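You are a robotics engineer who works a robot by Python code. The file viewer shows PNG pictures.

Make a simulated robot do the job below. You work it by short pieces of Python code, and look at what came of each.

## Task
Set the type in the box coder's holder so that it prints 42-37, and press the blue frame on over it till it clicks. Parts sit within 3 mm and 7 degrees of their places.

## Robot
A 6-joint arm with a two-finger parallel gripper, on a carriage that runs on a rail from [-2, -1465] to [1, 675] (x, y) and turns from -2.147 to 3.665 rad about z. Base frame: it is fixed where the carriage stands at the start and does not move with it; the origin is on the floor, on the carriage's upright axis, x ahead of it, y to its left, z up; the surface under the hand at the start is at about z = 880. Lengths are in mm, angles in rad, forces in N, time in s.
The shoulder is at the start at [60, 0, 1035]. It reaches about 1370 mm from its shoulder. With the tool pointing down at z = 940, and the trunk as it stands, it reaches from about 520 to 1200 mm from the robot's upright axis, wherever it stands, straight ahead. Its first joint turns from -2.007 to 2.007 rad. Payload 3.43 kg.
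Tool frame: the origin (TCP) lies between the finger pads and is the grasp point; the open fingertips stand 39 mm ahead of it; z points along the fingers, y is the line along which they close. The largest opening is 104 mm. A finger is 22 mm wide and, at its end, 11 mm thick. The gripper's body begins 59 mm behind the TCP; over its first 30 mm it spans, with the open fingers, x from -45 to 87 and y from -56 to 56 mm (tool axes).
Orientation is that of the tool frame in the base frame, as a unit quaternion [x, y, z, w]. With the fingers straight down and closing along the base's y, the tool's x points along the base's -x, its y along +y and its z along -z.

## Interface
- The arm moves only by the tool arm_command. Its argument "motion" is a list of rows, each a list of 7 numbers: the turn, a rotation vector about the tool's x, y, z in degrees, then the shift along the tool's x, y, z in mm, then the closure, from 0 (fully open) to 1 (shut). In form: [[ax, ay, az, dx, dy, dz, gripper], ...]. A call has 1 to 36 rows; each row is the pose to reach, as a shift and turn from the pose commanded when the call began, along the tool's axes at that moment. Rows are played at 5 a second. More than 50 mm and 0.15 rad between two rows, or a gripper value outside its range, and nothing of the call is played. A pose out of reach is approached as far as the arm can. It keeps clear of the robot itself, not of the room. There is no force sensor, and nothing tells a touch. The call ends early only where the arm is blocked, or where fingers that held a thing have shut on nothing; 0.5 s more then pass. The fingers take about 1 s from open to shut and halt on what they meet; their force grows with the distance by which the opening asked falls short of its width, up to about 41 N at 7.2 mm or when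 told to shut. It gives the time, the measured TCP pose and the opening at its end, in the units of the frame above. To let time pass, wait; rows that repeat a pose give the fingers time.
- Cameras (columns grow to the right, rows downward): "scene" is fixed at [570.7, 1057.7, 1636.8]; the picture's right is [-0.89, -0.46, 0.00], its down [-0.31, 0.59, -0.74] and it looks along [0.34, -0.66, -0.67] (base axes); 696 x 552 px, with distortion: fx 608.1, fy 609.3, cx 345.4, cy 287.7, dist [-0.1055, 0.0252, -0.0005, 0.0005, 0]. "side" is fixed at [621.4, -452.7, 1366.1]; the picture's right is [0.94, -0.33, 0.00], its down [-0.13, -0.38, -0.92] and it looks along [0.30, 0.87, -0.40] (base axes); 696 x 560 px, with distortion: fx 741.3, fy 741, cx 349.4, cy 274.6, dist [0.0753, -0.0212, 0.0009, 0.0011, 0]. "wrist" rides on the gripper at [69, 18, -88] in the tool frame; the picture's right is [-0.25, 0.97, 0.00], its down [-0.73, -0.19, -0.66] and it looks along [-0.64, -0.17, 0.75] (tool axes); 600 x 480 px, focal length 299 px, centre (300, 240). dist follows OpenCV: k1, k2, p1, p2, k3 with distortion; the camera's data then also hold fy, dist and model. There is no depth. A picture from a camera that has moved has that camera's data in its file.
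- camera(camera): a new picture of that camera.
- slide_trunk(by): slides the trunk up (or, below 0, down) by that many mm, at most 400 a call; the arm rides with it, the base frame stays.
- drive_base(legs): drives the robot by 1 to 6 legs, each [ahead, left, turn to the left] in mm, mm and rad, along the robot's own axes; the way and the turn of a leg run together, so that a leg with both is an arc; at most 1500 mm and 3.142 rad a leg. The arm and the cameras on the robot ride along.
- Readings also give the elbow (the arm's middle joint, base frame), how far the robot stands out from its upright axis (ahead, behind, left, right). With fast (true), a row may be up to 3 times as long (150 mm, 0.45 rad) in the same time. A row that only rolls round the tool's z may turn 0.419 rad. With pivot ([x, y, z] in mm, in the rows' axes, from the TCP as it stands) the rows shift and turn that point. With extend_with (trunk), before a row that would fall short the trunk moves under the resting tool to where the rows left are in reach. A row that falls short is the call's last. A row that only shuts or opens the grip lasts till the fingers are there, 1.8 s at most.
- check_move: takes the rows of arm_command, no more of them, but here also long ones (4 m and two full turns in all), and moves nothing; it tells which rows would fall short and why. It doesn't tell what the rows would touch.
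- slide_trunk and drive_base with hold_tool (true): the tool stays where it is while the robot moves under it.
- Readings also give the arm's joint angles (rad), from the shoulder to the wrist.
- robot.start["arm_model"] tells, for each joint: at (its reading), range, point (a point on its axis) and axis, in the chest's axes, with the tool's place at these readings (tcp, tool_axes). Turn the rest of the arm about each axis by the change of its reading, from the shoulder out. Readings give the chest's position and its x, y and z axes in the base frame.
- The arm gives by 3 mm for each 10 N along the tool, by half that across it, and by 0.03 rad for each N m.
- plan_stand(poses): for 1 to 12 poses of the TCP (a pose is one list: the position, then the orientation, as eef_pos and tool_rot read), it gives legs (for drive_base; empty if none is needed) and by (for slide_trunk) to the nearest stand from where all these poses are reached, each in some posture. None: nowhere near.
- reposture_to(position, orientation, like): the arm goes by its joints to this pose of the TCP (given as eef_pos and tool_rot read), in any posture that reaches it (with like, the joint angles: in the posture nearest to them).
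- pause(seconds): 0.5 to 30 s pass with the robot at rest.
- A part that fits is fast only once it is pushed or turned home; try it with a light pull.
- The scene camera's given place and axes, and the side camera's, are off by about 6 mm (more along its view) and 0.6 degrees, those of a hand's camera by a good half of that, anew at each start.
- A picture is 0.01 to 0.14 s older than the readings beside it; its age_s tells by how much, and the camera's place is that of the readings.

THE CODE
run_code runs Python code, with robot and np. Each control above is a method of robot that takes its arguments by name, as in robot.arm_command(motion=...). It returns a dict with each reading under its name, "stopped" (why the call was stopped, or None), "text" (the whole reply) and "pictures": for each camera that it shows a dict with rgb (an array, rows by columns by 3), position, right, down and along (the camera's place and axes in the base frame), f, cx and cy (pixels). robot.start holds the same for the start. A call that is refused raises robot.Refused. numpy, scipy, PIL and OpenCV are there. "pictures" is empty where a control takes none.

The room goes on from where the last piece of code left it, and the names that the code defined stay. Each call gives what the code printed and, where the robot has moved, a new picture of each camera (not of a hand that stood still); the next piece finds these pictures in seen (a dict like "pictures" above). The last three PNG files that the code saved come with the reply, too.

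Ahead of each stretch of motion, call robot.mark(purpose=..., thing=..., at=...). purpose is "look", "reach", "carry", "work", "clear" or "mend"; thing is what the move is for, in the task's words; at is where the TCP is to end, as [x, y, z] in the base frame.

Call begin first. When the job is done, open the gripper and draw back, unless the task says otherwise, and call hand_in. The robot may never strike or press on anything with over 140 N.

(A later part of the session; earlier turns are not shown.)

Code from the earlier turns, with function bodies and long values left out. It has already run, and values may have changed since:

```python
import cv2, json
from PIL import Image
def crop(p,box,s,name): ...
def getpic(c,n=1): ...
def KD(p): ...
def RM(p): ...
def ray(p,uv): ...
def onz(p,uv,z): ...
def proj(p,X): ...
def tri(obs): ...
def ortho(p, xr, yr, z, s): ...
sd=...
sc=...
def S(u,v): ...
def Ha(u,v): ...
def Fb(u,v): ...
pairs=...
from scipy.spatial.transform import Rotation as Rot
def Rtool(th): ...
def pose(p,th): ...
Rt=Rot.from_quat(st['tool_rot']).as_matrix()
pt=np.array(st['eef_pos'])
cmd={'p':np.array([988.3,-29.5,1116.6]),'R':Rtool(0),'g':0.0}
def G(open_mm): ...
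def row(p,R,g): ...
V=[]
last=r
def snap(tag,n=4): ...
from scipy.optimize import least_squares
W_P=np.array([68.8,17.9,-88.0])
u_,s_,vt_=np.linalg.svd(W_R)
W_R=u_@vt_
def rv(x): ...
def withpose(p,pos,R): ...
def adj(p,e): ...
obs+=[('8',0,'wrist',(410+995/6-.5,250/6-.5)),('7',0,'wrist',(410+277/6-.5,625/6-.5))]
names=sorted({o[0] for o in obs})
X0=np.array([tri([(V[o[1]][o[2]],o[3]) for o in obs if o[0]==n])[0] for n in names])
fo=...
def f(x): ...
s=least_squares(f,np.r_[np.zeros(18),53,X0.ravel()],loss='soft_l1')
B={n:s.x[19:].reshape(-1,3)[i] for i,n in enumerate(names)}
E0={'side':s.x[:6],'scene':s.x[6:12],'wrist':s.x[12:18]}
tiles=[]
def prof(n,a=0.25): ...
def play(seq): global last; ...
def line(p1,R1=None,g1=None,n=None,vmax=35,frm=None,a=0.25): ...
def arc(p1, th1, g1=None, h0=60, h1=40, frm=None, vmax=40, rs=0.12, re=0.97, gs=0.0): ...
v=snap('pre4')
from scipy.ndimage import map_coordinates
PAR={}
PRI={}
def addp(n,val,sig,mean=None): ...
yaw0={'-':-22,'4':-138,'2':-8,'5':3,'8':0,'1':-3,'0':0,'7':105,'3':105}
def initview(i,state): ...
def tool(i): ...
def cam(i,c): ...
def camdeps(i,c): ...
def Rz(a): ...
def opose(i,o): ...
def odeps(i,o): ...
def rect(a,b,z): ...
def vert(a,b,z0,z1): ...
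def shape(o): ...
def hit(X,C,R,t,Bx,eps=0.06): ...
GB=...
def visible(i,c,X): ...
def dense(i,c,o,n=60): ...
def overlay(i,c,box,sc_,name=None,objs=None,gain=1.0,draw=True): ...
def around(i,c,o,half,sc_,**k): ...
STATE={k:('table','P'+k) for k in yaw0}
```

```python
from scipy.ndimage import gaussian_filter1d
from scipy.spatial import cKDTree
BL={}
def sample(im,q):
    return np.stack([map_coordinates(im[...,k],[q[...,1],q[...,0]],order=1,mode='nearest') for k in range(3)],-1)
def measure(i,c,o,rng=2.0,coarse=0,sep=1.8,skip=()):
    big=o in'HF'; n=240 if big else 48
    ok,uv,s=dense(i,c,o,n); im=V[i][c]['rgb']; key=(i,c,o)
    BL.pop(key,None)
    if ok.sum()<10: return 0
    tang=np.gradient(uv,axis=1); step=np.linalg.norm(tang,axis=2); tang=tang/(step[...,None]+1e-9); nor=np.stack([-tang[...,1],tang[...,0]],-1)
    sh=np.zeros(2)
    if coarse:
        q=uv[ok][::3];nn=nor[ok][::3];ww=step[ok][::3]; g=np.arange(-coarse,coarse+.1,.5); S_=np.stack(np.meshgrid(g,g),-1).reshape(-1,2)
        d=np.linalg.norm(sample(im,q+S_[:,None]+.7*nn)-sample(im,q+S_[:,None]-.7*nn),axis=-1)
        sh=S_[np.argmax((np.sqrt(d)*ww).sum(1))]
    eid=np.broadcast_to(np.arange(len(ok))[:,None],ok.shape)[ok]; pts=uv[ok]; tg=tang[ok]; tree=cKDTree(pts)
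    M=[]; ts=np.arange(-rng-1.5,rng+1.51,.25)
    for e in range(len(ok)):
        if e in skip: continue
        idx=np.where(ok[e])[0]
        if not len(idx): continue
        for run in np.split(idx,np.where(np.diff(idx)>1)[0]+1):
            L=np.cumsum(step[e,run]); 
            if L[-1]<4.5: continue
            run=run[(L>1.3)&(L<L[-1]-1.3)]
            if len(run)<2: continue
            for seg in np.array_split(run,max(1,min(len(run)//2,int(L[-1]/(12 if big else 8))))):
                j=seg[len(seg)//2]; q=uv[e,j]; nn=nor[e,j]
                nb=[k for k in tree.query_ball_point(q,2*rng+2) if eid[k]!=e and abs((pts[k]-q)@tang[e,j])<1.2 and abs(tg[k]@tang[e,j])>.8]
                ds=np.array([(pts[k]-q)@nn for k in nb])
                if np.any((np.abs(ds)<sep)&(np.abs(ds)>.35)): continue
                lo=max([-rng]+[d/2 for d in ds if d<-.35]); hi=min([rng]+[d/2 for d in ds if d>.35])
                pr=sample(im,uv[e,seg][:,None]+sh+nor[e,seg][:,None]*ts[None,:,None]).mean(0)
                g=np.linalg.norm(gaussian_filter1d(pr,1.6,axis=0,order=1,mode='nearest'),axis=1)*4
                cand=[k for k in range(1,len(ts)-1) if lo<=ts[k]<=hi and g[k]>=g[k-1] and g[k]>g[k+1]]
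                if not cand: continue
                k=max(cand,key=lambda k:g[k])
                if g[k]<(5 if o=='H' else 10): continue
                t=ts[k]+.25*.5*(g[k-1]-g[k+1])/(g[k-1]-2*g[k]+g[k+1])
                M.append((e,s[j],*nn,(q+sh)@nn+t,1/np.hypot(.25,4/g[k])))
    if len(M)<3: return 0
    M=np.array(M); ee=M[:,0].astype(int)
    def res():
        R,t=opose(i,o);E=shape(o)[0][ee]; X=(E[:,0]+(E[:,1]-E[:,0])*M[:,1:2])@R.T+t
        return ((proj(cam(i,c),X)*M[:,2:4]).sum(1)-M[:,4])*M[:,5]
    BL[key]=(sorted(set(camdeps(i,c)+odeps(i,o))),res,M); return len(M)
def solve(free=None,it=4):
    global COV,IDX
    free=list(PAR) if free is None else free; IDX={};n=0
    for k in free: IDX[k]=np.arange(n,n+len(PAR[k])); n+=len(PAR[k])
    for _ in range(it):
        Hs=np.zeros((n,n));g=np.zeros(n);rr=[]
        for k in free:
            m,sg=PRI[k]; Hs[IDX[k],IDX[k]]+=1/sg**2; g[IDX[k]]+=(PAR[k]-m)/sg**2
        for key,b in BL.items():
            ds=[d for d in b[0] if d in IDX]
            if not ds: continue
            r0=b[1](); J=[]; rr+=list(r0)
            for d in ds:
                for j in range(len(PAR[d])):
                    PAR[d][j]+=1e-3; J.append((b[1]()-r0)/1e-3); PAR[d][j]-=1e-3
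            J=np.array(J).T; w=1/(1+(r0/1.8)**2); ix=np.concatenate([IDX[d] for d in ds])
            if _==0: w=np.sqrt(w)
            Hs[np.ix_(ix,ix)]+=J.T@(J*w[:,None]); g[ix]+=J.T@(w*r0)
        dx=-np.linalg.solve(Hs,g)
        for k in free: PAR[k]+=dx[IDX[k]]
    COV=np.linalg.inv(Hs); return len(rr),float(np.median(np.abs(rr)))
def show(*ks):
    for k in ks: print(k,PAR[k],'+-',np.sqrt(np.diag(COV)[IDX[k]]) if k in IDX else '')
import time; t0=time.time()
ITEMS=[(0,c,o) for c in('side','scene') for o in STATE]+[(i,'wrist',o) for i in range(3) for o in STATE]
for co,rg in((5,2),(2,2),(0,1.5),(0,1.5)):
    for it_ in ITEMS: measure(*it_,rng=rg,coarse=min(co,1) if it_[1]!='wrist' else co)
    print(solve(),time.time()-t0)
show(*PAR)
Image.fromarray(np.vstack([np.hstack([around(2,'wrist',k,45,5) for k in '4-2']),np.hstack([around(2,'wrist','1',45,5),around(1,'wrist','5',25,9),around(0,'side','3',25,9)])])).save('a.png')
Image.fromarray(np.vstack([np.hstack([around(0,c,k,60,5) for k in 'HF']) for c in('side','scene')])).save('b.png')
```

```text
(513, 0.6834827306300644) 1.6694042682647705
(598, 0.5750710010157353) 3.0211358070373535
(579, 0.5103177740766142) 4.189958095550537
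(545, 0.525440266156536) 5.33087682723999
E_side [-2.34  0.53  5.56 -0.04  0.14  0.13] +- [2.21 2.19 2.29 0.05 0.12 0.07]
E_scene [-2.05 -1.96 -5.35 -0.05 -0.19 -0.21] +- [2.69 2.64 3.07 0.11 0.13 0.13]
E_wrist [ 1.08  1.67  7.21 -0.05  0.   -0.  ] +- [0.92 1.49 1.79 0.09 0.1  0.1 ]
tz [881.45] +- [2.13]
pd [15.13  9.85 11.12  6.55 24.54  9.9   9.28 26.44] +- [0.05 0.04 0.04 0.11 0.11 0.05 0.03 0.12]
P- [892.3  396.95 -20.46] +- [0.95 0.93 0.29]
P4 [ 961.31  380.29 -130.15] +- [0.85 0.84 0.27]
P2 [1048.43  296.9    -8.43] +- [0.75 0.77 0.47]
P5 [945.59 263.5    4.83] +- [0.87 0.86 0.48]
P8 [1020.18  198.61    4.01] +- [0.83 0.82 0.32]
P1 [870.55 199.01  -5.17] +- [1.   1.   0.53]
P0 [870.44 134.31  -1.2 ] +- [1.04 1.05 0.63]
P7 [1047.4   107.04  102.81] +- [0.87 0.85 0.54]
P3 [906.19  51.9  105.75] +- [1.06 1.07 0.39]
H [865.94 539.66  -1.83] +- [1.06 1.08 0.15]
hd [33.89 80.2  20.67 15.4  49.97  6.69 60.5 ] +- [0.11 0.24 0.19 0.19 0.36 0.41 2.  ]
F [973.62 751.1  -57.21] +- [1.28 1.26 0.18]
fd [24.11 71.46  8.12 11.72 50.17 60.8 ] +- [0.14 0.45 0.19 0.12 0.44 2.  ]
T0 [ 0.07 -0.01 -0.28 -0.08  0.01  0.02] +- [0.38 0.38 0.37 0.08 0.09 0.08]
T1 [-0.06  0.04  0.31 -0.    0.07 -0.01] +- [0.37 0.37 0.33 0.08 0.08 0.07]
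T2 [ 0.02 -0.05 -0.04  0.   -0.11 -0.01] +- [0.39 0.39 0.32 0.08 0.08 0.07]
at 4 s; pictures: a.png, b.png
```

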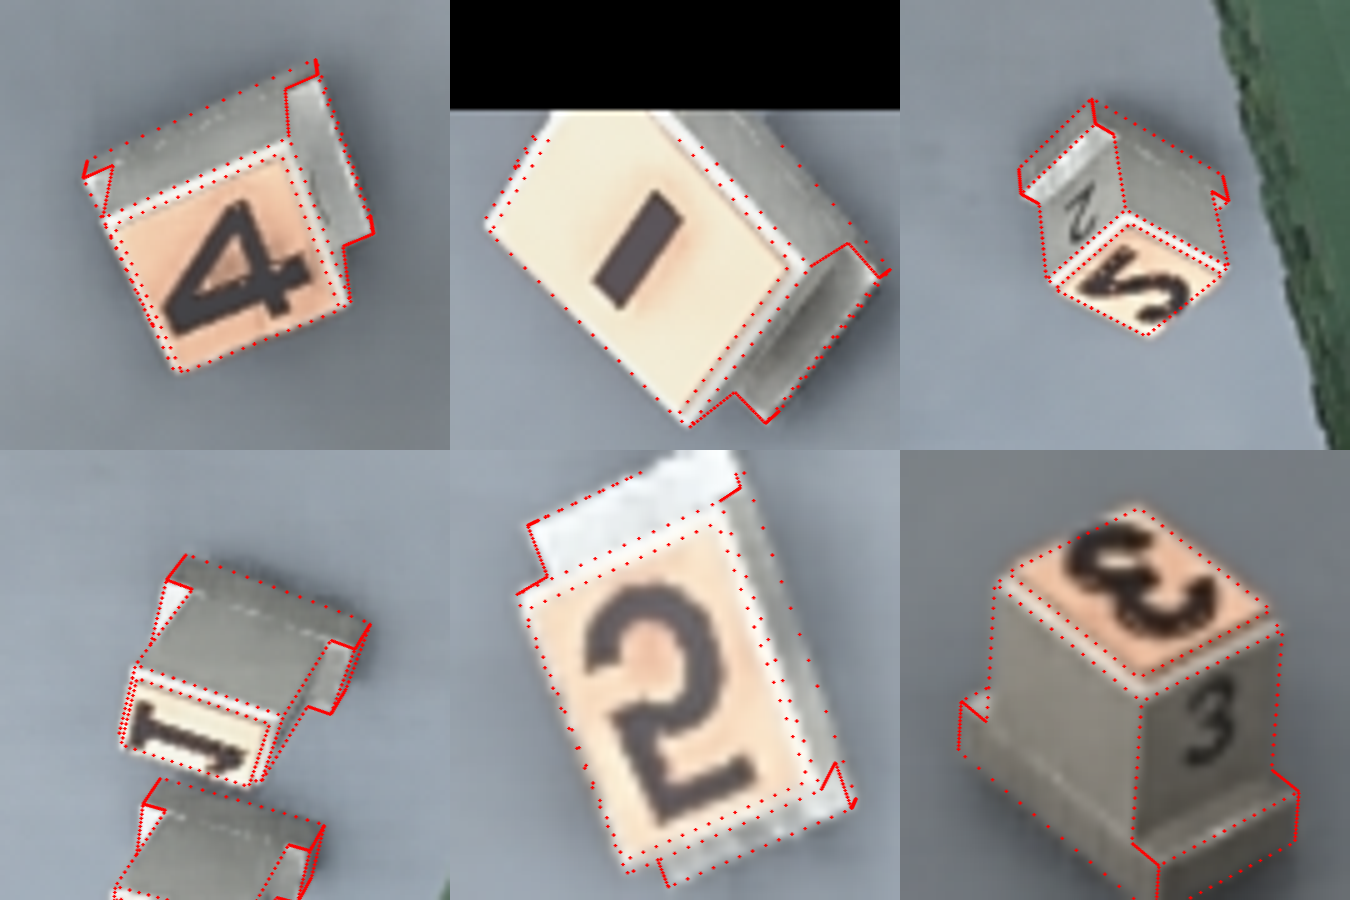

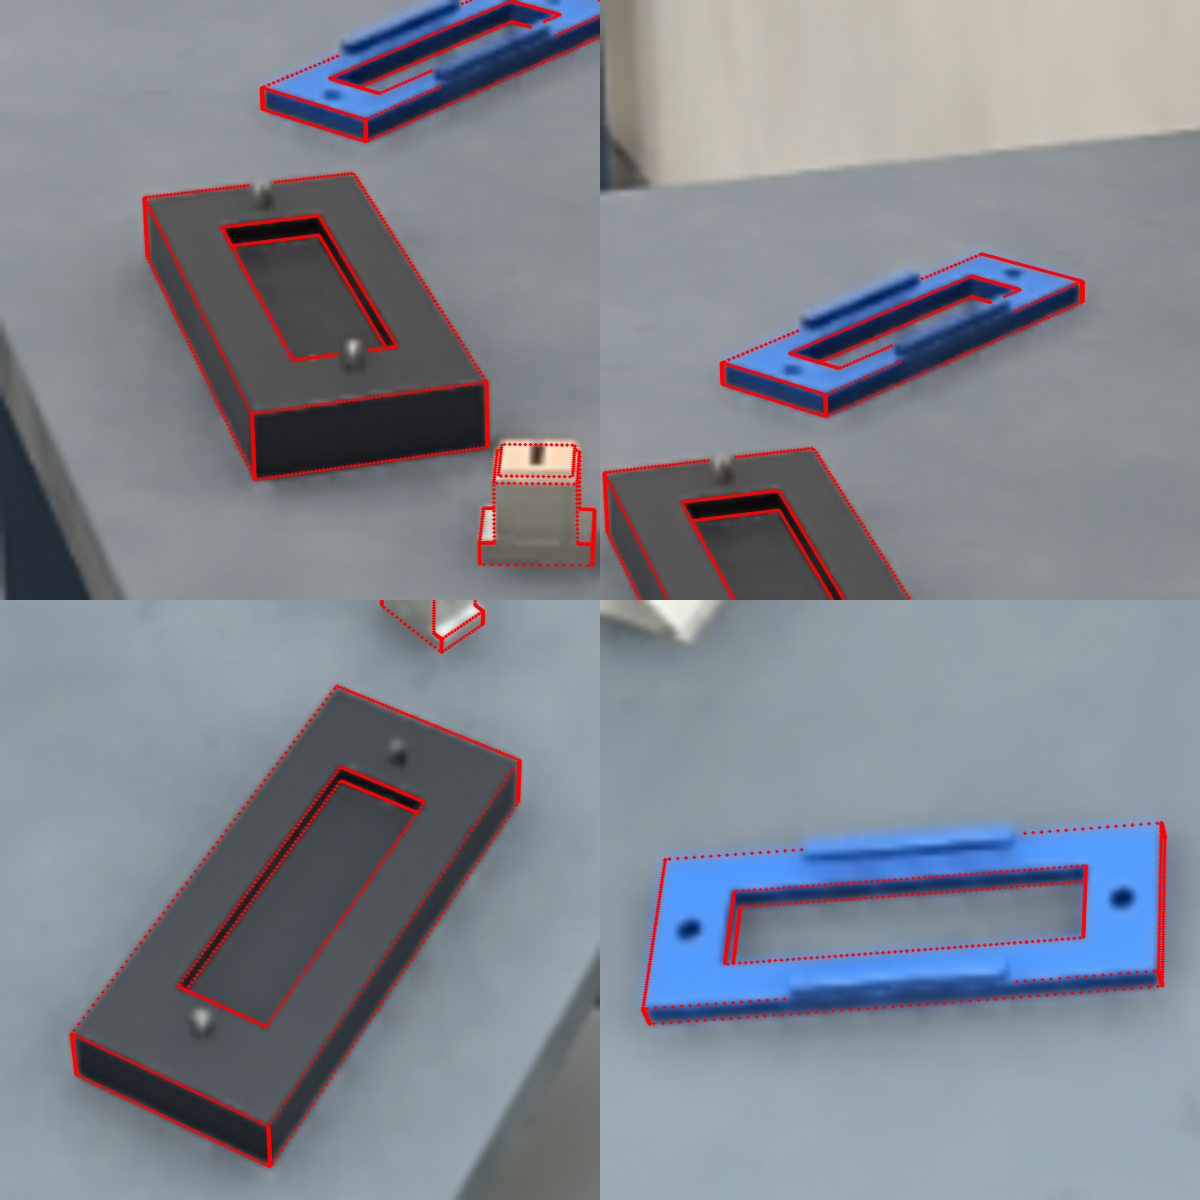

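```python
addp('fw',10.8,.5)
def fedges(i):
    hg,zt=PAR['G%d'%i]; fw=PAR['fw'][0]
    return np.array([((fw,-hg,zt),(-fw,-hg,zt)),((-fw,-hg,zt),(-fw,-hg,zt-52)),((fw,-hg-.3,zt),(fw,-hg-3.5,zt)),((fw,-hg,zt),(fw,-hg,zt-52)),
                     ((fw,hg,zt),(-fw,hg,zt)),((-fw,hg,zt),(-fw,hg,zt-52)),((fw,hg+.3,zt),(fw,hg+3.5,zt)),((fw,hg,zt),(fw,hg,zt-52))],float)
def fmeasure(i,use,rng=3,c='wrist',smin=None):
    R,t=tool(i); E=fedges(i)@R.T+t; p=cam(i,c); im=V[i][c]['rgb']; M=[]; ts=np.arange(-rng-1.5,rng+1.51,.25)
    for e in use:
        a,b=proj(p,E[e]); L=np.linalg.norm(b-a); tg=(b-a)/L; nn=np.array([-tg[1],tg[0]]); n=int(np.clip(L/8,1,5))
        for s in (np.arange(n)+.5)/n*.8+.1:
            if smin and e in(1,3,5,7) and s<smin: continue
            q=proj(p,E[e,0]+(E[e,1]-E[e,0])*s)
            pr=sample(im,q+np.linspace(-2,2,5)[:,None,None]*tg+ts[None,:,None]*nn).mean(0)
            g=np.linalg.norm(gaussian_filter1d(pr,1.6,axis=0,order=1,mode='nearest'),axis=1)*4
            k=6+np.argmax(g[6:-6])
            if g[k]<6 or g[k]<g[k-1] or g[k]<g[k+1]: continue
            M.append((e,s,*nn,q@nn+ts[k]+.125*(g[k-1]-g[k+1])/(g[k-1]-2*g[k]+g[k+1]),1/.8))
    M=np.array(M); ee=M[:,0].astype(int)
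    def res():
        R,t=tool(i);E=fedges(i)[ee]; X=(E[:,0]+(E[:,1]-E[:,0])*M[:,1:2])@R.T+t
        return ((proj(cam(i,c),X)*M[:,2:4]).sum(1)-M[:,4])*M[:,5]
    BL[(i,c,'G')]=(sorted(set(camdeps(i,c)+['T%d'%i,'G%d'%i,'fw'])),res,M)
def fover(i,c,box,sc_,gain=1.4):
    im=overlay(i,c,box,sc_,gain=gain); R,t=tool(i);E=fedges(i)@R.T+t
    for e in E:
        for q in proj(cam(i,c),e[0]+(e[1]-e[0])*np.linspace(0,1,15)[:,None]):
            a=((q+.5-box[:2])*sc_-.5)*16; cv2.circle(im,(int(a[0]),int(a[1])),18,(255,255,0),-1,cv2.LINE_AA,4)
    return im
addp('G0',[53.2,39],[1,.5]); addp('G1',[53.2,39],[1,.5])
c2=cam(2,'wrist');R,t=tool(2)
def f(x): return (proj(c2,np.array([[10.8,-x[0],x[1]],[-10.8,-x[0],x[1]],[10.8,x[0],x[1]]])@R.T+t)-(np.array([[231,765],[320,964],[795,626]])/5-.5+[190,20])).ravel()
s=least_squares(f,[23,50]); print(s.x,s.fun)
addp('G2',s.x,[3,5])
for rg in(5,3,2):
    fmeasure(0,[0,1,2,4,5,6],rg); fmeasure(1,[0,1,2,4,5,6],rg); fmeasure(2,[0,1,2,6],rg); fmeasure(0,[4,5],rg,'side'); fmeasure(2,[4],min(rg,2),'side'); fmeasure(1,[4],min(rg,2),'side')
    print(solve())
show('E_wrist','E_side','E_scene','tz','fw','G0','G1','G2','P4','T2','pd')
Image.fromarray(fover(2,'wrist',(180,120,420,350),5)).save('a.png')
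Image.fromarray(fover(1,'wrist',(90,90,540,350),3)).save('b.png')
Image.fromarray(np.hstack([fover(2,'side',(350,215,430,305),8),fover(0,'side',(540,215,696,395),4)])).save('c.png')
```

```text
[23.56 28.56] [-0.68 -0.45 -0.28  0.56 -0.88 -0.23]
(611, 0.42758118983728416)
(611, 0.42718338404882383)
(611, 0.42662373189536884)
E_wrist [ 0.8   1.88  6.91 -0.03 -0.03  0.03] +- [0.24 0.33 0.68 0.08 0.09 0.06]
E_side [-1.81  0.04  4.86 -0.02  0.18  0.14] +- [1.37 0.91 1.47 0.04 0.08 0.06]
E_scene [-1.14 -2.04 -5.59 -0.07 -0.15 -0.2 ] +- [2.3  2.22 2.5  0.11 0.12 0.11]
tz [881.78] +- [0.65]
fw [10.68] +- [0.12]
G0 [52.87 39.04] +- [0.27 0.39]
G1 [52.87 38.98] +- [0.27 0.39]
G2 [23.62 28.32] +- [0.19 0.57]
P4 [ 961.17  380.17 -130.12] +- [0.38 0.38 0.25]
T2 [ 0.05 -0.05 -0.03  0.02 -0.11 -0.01] +- [0.33 0.34 0.31 0.07 0.07 0.06]
pd [15.13  9.85 11.12  6.56 24.55  9.92  9.28 26.44] +- [0.05 0.04 0.04 0.11 0.11 0.05 0.03 0.11]
at 4 s; pictures: a.png, b.png, c.png
```

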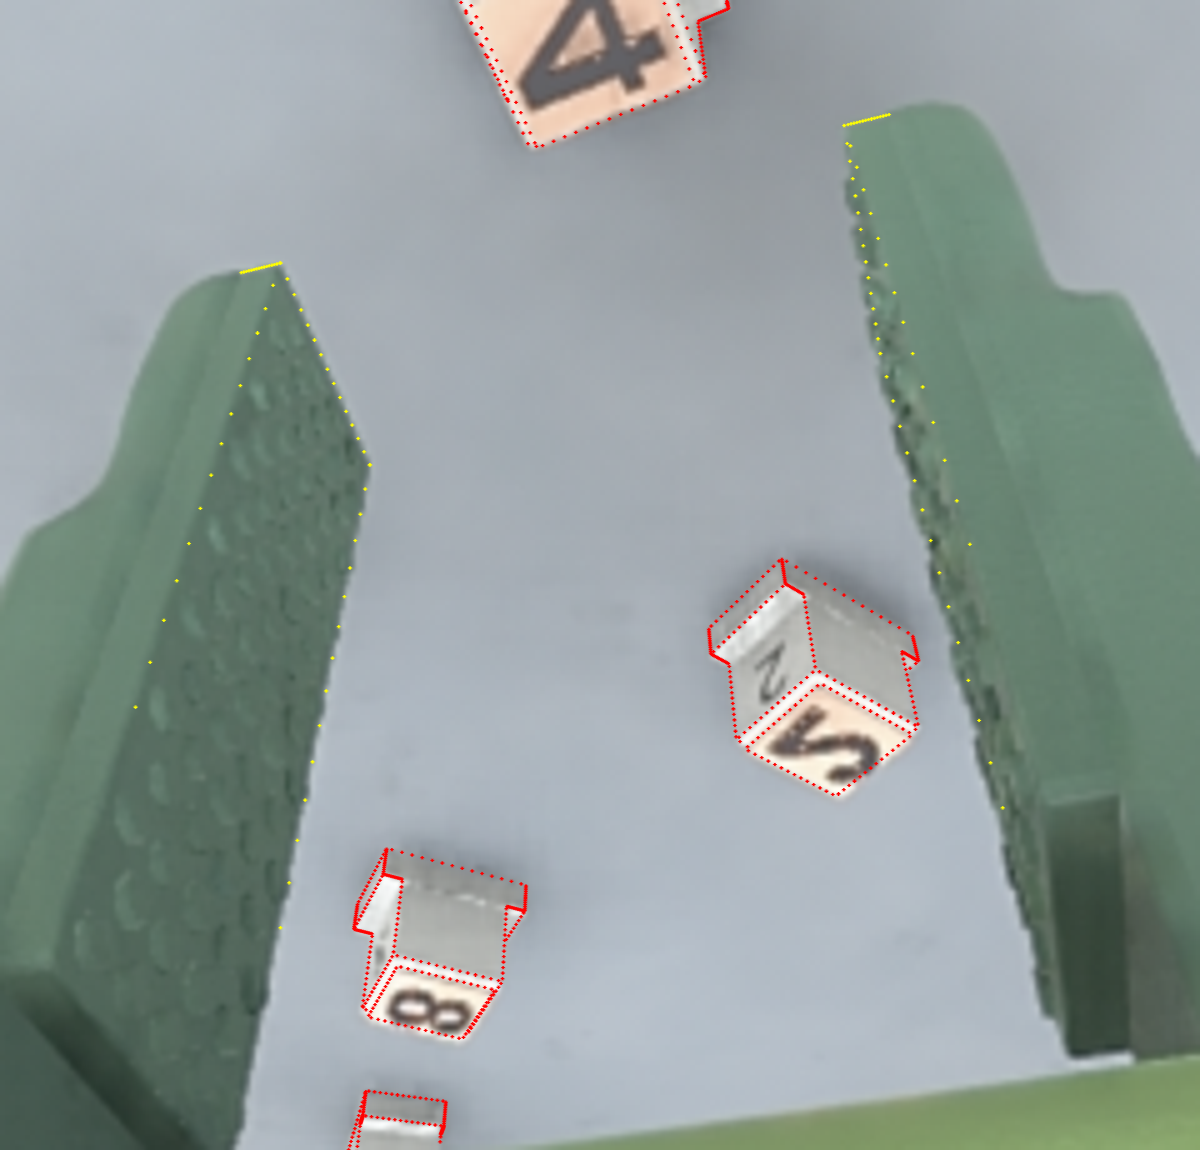

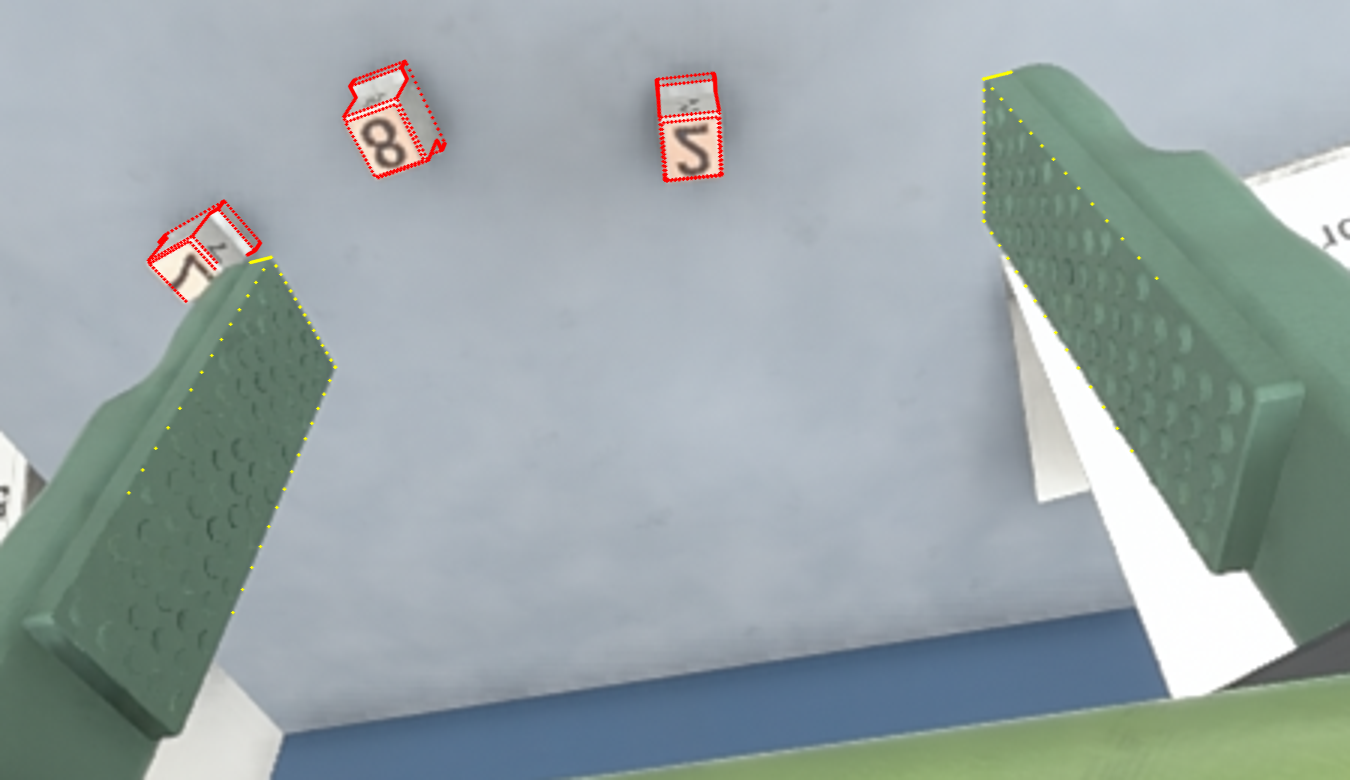

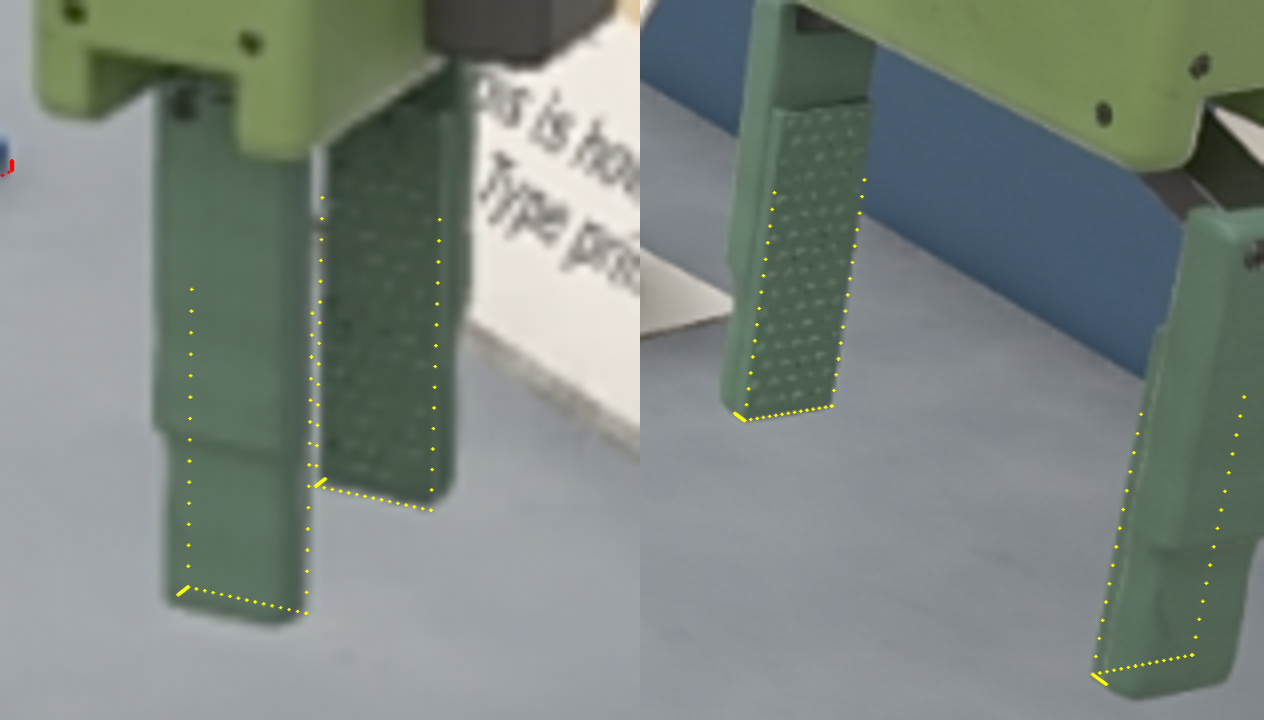

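```python
cmd['R']=rv([-0.2,0,0])@cmd['R']; cmd['p']=tool(2)[1].copy()
def look(tag,state=None,fing=(0,1,2,6),objs=None,co=3,free=None):
    v=snap(tag); i=len(V)-1; initview(i,STATE)
    hg=v['gap']/2+.9; addp('G%d'%i,[hg,39-(52.87-hg)*.364],[1.5,4])
    refit(i,fing,objs,co,free); return i
def refit(i,fing=(0,1,2,6),objs=None,co=3,free=None):
    for c_,rg in((co,2),(0,1.5),(0,1.5)):
        ns={o:measure(i,'wrist',o,rng=rg,coarse=c_) for o in objs or V[i]['state']}
        if fing: fmeasure(i,fing,rg+(3 if c_ else 0))
        q=solve(free,it=3)
    print(q,{k:n for k,n in ns.items() if n}); R,t=tool(i)
    print('tool',t,'-cmd',t-V[i]['cp'],Rot.from_matrix(R@V[i]['cR'].T).as_rotvec(degrees=True)); show('G%d'%i,'T%d'%i,'tz')
tgt=[961.2,380.2,915.3]
robot.mark(purpose='reach',thing='type 4',at=tgt)
play(line(tgt,Rtool(-40.1),G(38),vmax=22))
i=look('at4'); show('P4','pd','E_wrist')
Image.fromarray(fover(i,'wrist',(190,100,410,280),5,gain=1)).save('a.png')
```

```text
rows 5 t 5.4 stopped None pos [960.9, 379.6, 935.4] gap 35.4
3 at4 pos [960.9 379.6 935.4] cmd [961.2 380.2 915.3] rot err deg [-0.7   0.75 -0.29] gap 35.4
3 cam-vs-eef [-0.12 -0.05  0.2 ] [ 0.05  0.2  -0.06] mean-cmd [-0.36 -0.63 20.2 ] [-0.68  0.85 -0.32]
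(779, 0.4927244958404175) {'-': 46, '4': 4, '2': 30, '5': 15, '1': 30, '0': 24, '3': 7}
tool [960.64 379.47 935.72] -cmd [-0.56 -0.73 20.42] [-0.69  0.84 -0.33]
G3 [18.73 26.6 ] +- [0.17 0.59]
T3 [-0.2  -0.1   0.22 -0.02 -0.01 -0.01] +- [0.25 0.26 0.26 0.06 0.06 0.05]
tz [881.61] +- [0.61]
P4 [ 961.3   380.28 -130.11] +- [0.31 0.32 0.25]
pd [15.19  9.9  11.19  6.5  24.67  9.89  9.21 26.27] +- [0.04 0.03 0.03 0.08 0.08 0.03 0.02 0.08]
E_wrist [ 0.89  1.9   6.82 -0.03  0.    0.03] +- [0.21 0.31 0.65 0.06 0.08 0.06]
at 5 s; pictures: scene, wrist, side, a.png
```

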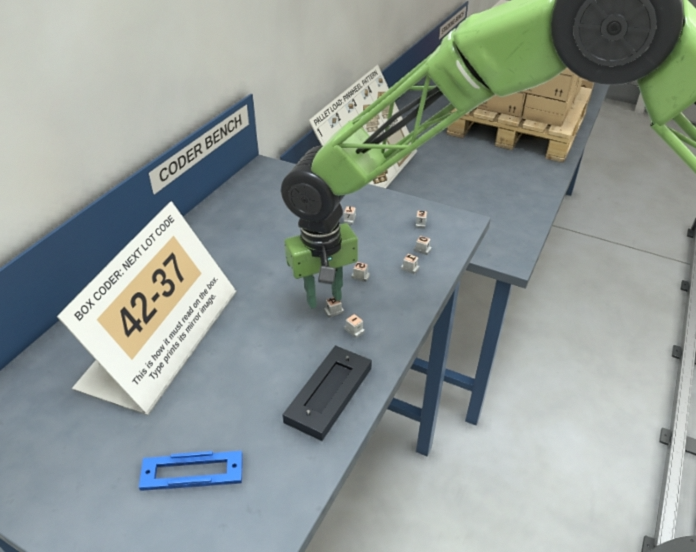

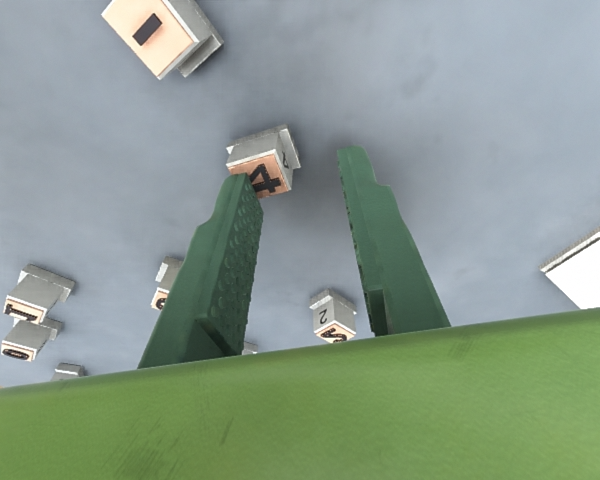

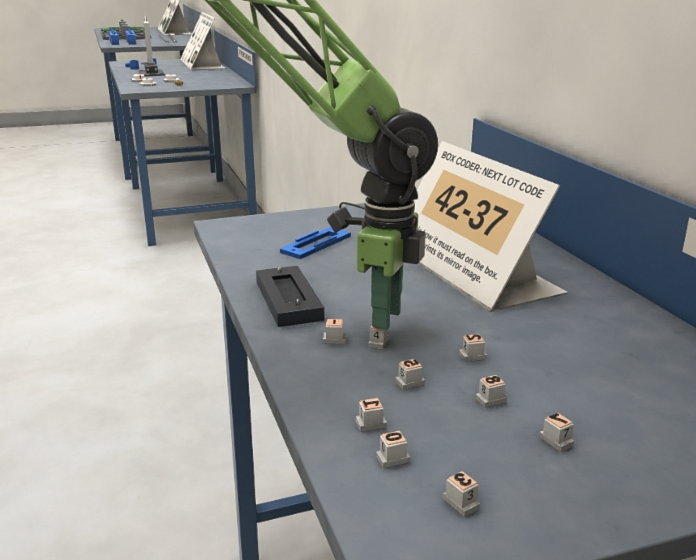

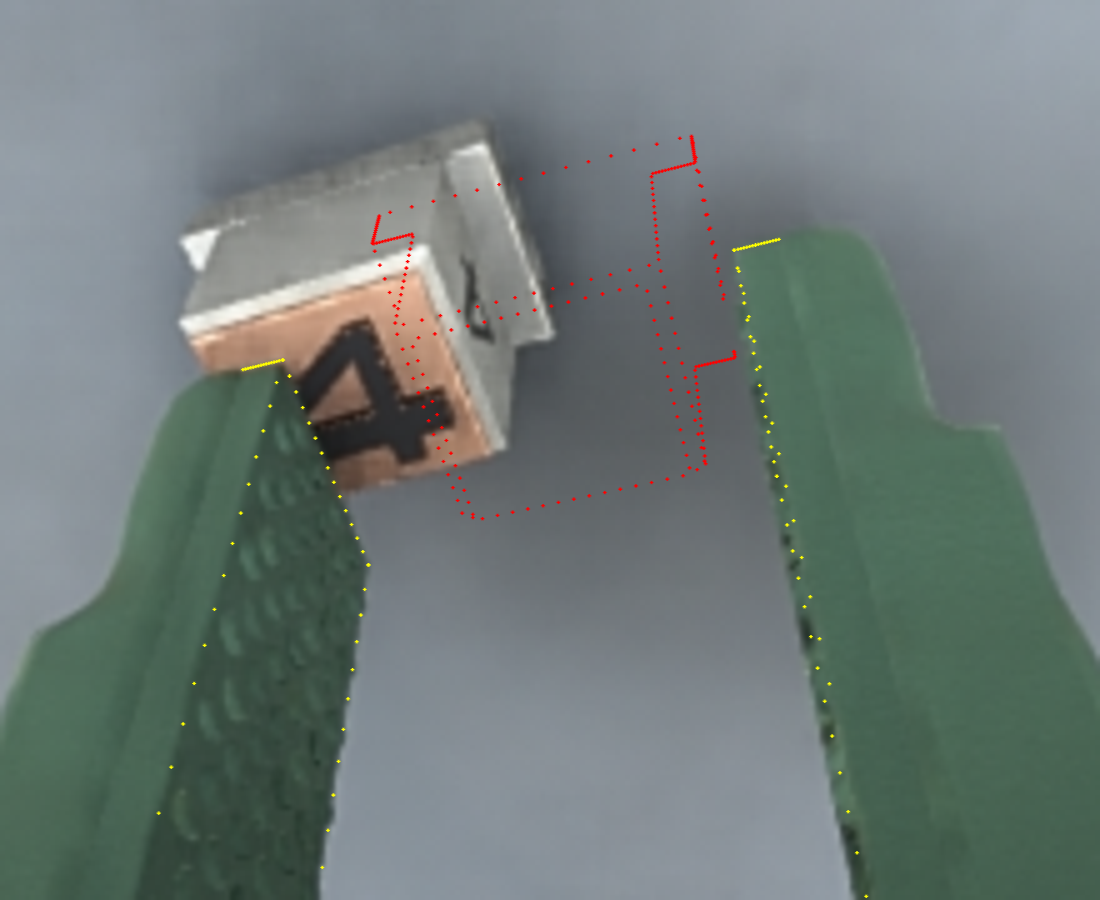

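```python
print(last['text']); print(V[2]['r'])
sv=dict(cmd); cmd.update(p=tool(2)[1].copy(),R=rv([-0.2,0,0])@Rtool(-48))
print(np.array([row(*x) for x in line(tgt,Rtool(-40.1),G(38),vmax=22)])); cmd.update(sv)
addp('P4b',[949.5,366.5,-130],[10,10,20]); STATE['4']=('table','P4b'); V[3]['state']=dict(STATE)
refit(3,co=7); show('P4b','P4','P-','P5')
Image.fromarray(fover(3,'wrist',(190,100,410,280),5,gain=1)).save('a.png')
Image.fromarray(np.hstack([fover(3,'side',(345,280,425,360),8),fover(3,'scene',(290,255,370,335),8)])).save('b.png')
for c,p in last['pictures'].items(): print(c,p['age_s'])
```

```text
t: 5.4
eef_pos: [960.9, 379.6, 935.4]
tool_rot: [0.345, 0.938, -0.008, -0.004]
finger_gap: 35.4
joint angles: [-0.07, 0.866, 0.0, 1.511, -0.016, 0.78, 0.787]
elbow: [614.9, 357.4, 1446.0]
joints allow a turn about the tool's z of: [2.094, -3.665]
trunk travel left (down, up): [-650.0, 340.0]
robot x, y, heading: [-3.4, 315.4, -0.0]
stands out: [1026.0, 311.0, 587.0, 2014.0]
chest position: [-1.9, 318.9, 1037.1]
chest axes: [[1.0, 0.0001, 0.002], [-0.0001, 1.0, 0.0002], [-0.002, -0.0002, 1.0]]
{'stopped': None, 't': 4.1, 'eef_pos': [962.4, 379.1, 992.0], 'tool_rot': [0.406, 0.914, -0.002, 0.001], 'finger_gap': 45.4, 'joint angles': [-0.068, 0.808, 0.0, 1.494, -0.005, 0.84, 0.908], 'elbow': [587.8, 356.0, 1479.1], "joints allow a turn about the tool's z of": [2.094, -3.84], 'trunk travel left (down, up)': [-650.0, 340.0], 'robot x, y, heading': [-3.4, 315.4, -0.0], 'stands out': [1023.0, 308.0, 587.0, 2014.0], 'chest position': [-0.4, 318.6, 1034.5], 'chest axes': [[1.0, 0.0001, 0.0002], [-0.0001, 1.0, 0.0], [-0.0002, 0.0, 1.0]]}
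[[-0.02  0.01 -0.84  0.19 -0.02  8.19  0.63]
 [-0.05  0.05 -2.9   0.66 -0.07 28.1   0.63]
 [-0.09  0.09 -5.01  1.14 -0.11 48.52  0.63]
 [-0.13  0.12 -7.06  1.6  -0.16 68.43  0.63]
 [-0.14  0.14 -7.9   1.79 -0.18 76.57  0.63]]
(826, 0.486801368621565) {'-': 53, '4': 43, '2': 30, '5': 15, '1': 31, '0': 24, '3': 7}
tool [960.69 379.49 935.83] -cmd [-0.51 -0.71 20.53] [-0.67  0.87 -0.35]
G3 [18.73 26.59] +- [0.17 0.59]
T3 [-0.15 -0.08  0.33  0.01  0.02 -0.03] +- [0.25 0.26 0.26 0.06 0.06 0.05]
tz [881.74] +- [0.61]
P4b [ 946.83  369.39 -127.54] +- [0.31 0.31 0.23]
P4 [ 961.23  380.26 -130.12] +- [0.31 0.32 0.25]
P- [892.05 396.89 -20.43] +- [0.35 0.35 0.14]
P5 [945.54 263.32   4.47] +- [0.31 0.29 0.33]
at 5 s; pictures: a.png, b.png
```

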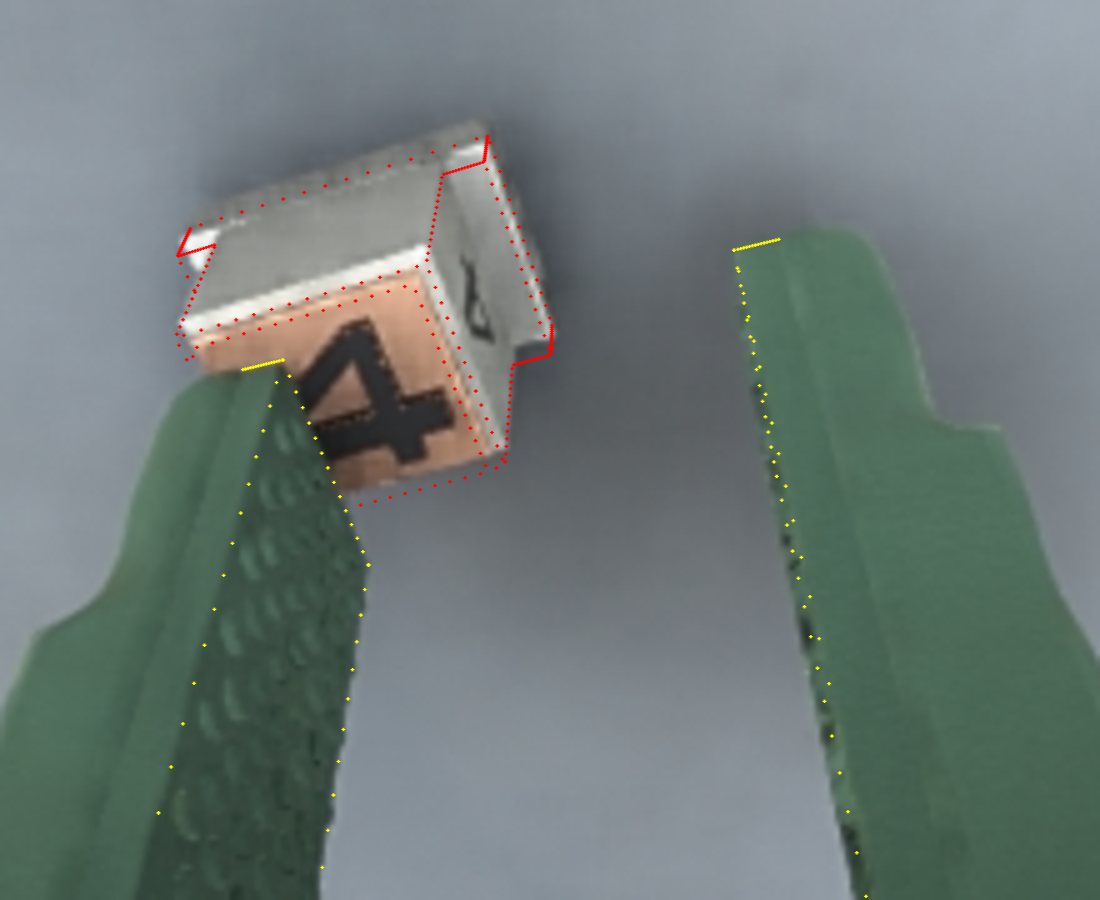

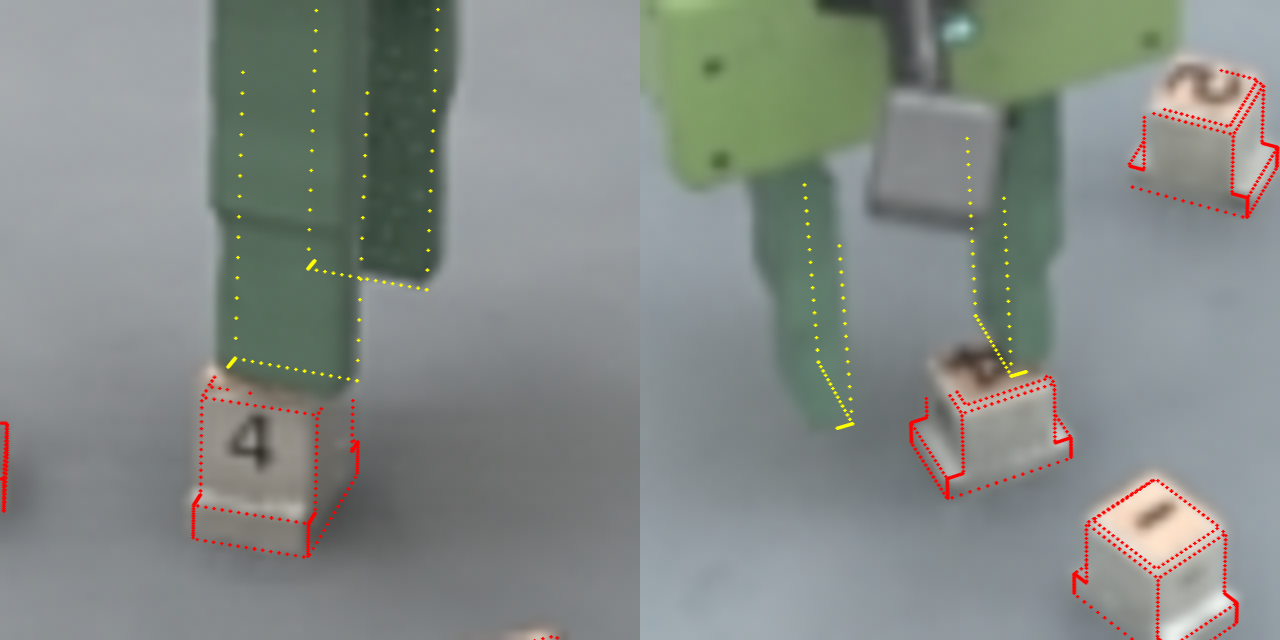

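```python
PAR['P4b'][:2]+=np.array([-0.765,0.644])*1.4
refit(3,co=1); show('P4b')
x,y,ph=PAR['P4b']
robot.mark(purpose='mend',thing='type 4',at=[float(x),float(y),950])
s1=line([961.0,379.9,943],n=4,a=0.15)
s2=arc([x,y,950],ph+90,G(46),h0=12,h1=6,frm=s1[-1],vmax=9,rs=0.2)
play(s1+s2)
addp('P4c',PAR['P4b'],[10,10,20]); STATE['4']=('table','P4c')
i=look('over4'); show('P4c','pd','E_wrist')
Image.fromarray(fover(i,'wrist',(190,80,410,260),5,gain=1)).save('a.png')
```

```text
(829, 0.4955865297340659) {'-': 55, '4': 44, '2': 30, '5': 15, '1': 31, '0': 24, '3': 7}
tool [960.7  379.45 935.75] -cmd [-0.5  -0.75 20.45] [-0.71  0.83 -0.34]
G3 [18.73 26.62] +- [0.17 0.59]
T3 [-0.14 -0.12  0.25 -0.03 -0.02 -0.02] +- [0.25 0.26 0.26 0.06 0.06 0.05]
tz [881.71] +- [0.61]
P4b [ 946.2   370.94 -127.14] +- [0.31 0.31 0.2 ]
rows 8 t 7.3 stopped None pos [945.6, 369.5, 950.7] gap 45.4
4 over4 pos [945.6 369.5 950.7] cmd [946.2  370.94 950.  ] rot err deg [-0.04 -0.11  0.06] gap 45.4
4 cam-vs-eef [ 0.75  0.71 -0.9 ] [-0.02  0.18 -0.03] mean-cmd [-0.22 -1.08  0.25] [-0.05 -0.02  0.04]
(1042, 0.5069458302273964) {'-': 32, '4': 54, '2': 27, '8': 12, '1': 40, '0': 23, '3': 13}
tool [945.95 370.24 950.18] -cmd [-0.25 -0.69  0.18] [-0.05 -0.02  0.03]
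G4 [23.6 28.3] +- [0.19 0.58]
T4 [-0.02  0.39 -0.07 -0.   -0.   -0.01] +- [0.22 0.21 0.22 0.05 0.06 0.05]
tz [881.74] +- [0.59]
P4c [ 946.27  370.92 -126.96] +- [0.28 0.29 0.19]
pd [15.15  9.91 11.15  6.46 24.69  9.9   9.18 26.19] +- [0.03 0.02 0.02 0.06 0.07 0.03 0.02 0.07]
E_wrist [ 0.88  1.85  6.8  -0.01 -0.    0.04] +- [0.2  0.3  0.63 0.06 0.07 0.06]
at 7 s; pictures: scene, wrist, side, a.png
```

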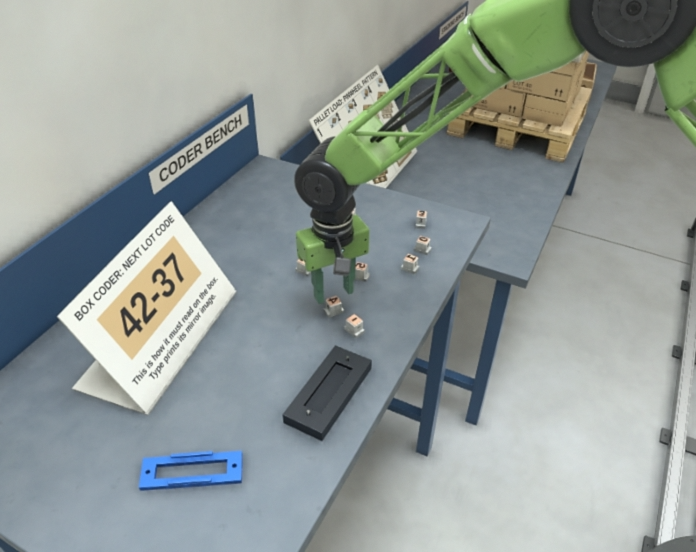

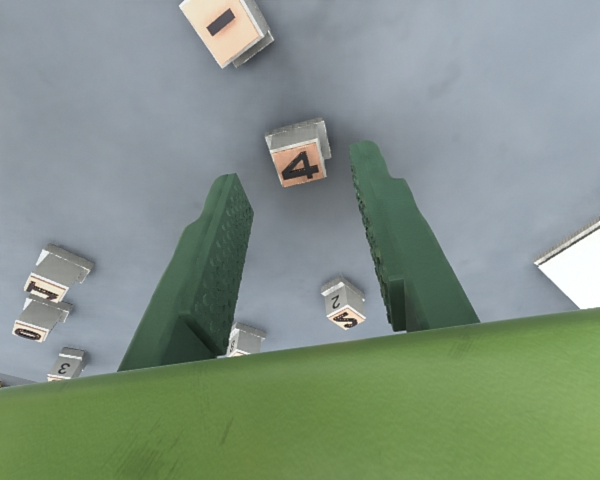

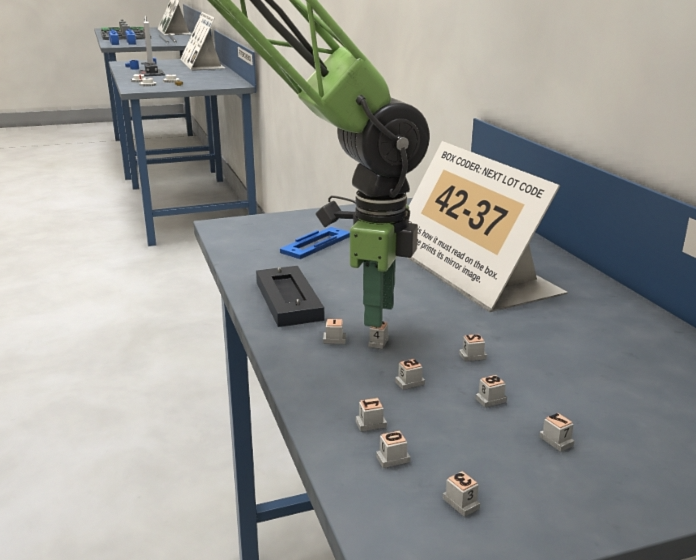

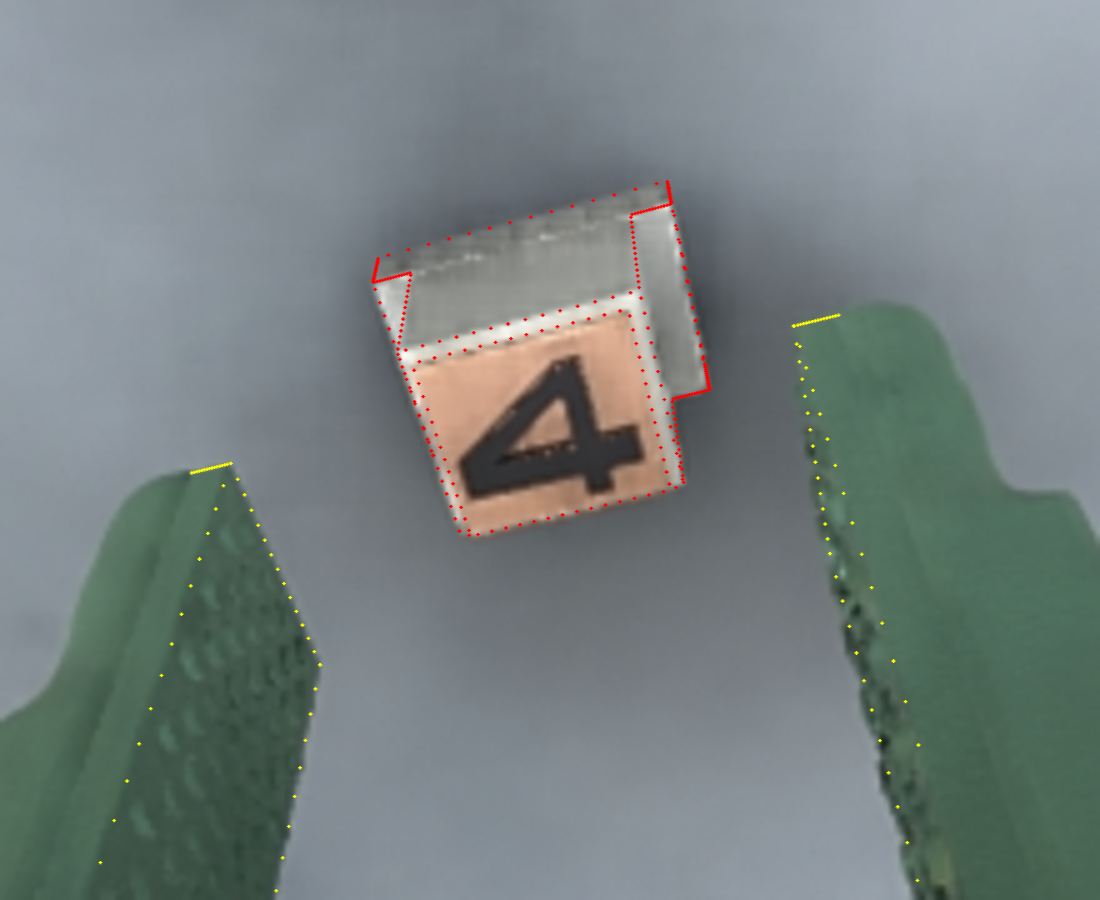

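```python
def sync(i,k=1.0): cmd['p']=cmd['p']+k*(tool(i)[1]-V[i]['cp'])
def inhand(i,o,name,sig=(1,.7,.7,1,1,1)):
    R,t=opose(i,o); Rt_,p=tool(i); Rt_=Rt_@np.diag([-1.,1,-1]); x=Rt_.T@(t-p); Rr=Rt_.T@R
    yaw=np.degrees(np.arctan2(Rr[1,0],Rr[0,0])); print('expected in hand',x,yaw); x[1]=0
    addp(name,[*x,0,0,90*round(yaw/90)],sig); STATE[o]=('hand',name)
sync(4)
tgt=[946.3,370.9,915.1]
robot.mark(purpose='reach',thing='type 4',at=tgt)
play(line(tgt,Rtool(-37),vmax=9))
addp('P4d',PAR['P4c'],[10,10,20]); STATE['4']=('table','P4d')
i=look('at4',fing=(1,2,6)); show('P4d')
if abs(last['eef_pos'][2]-tgt[2])<2 and np.linalg.norm(PAR['P4d'][:2]-tgt[:2])<1.2 and len(BL[(i,'wrist','4')][2])>30:
    play([(cmd['p'],cmd['R'],G(16))]*2)
    inhand(i,'4','h4'); i=look('grip4',fing=(2,6)); show('h4')
Image.fromarray(fover(i,'wrist',(190,110,410,290),5,gain=1)).save('a.png')
```

```text
rows 6 t 9.0 stopped None pos [946.2, 370.4, 915.6] gap 45.4
5 at4 pos [946.2 370.4 915.6] cmd [946.3 370.9 915.1] rot err deg [-0.04 -0.11 -0.09] gap 45.4
5 cam-vs-eef [ 0.41  0.97 -1.15] [-0.    0.35 -0.  ] mean-cmd [ 0.11 -0.01 -0.07] [-0.04  0.07 -0.09]
(1221, 0.5225290337880972) {'-': 74, '4': 54, '2': 12, '1': 24, '0': 8}
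tool [947.16 371.12 915.12] -cmd [0.86 0.22 0.02] [-0.04  0.12 -0.1 ]
G5 [23.6  28.65] +- [0.21 0.69]
T5 [ 0.75  0.23  0.1   0.    0.05 -0.01] +- [0.19 0.19 0.21 0.05 0.05 0.04]
tz [881.75] +- [0.59]
P4d [ 946.03  370.78 -126.84] +- [0.26 0.27 0.16]
rows 2 t 10.4 stopped None pos [946.2, 370.5, 915.8] gap 22.0
expected in hand [ -0.65  -0.9  -33.37] -89.73413526291219
6 grip4 pos [946.2 370.5 915.8] cmd [946.3 370.9 915.1] rot err deg [-0.04 -0.11 -0.09] gap 22.0
6 cam-vs-eef [ 0.43  0.87 -1.24] [-0.01  0.35  0.01] mean-cmd [0.11 0.04 0.08] [-0.04  0.07 -0.08]
(1381, 0.5205527841429526) {'-': 72, '4': 31, '2': 4, '5': 18, '1': 25, '0': 8}
tool [946.93 371.12 915.5 ] -cmd [0.63 0.22 0.4 ] [-0.01  0.14 -0.11]
G6 [11.9  25.61] +- [1.5  0.66]
T6 [ 0.51  0.19  0.32  0.03  0.07 -0.03] +- [0.17 0.17 0.19 0.05 0.05 0.04]
tz [881.77] +- [0.47]
h4 [ -0.7    0.3  -33.39   0.83  -0.45 -89.84] +- [0.24 0.15 0.47 0.44 0.14 0.32]
at 10 s; pictures: scene, wrist, side, a.png
```

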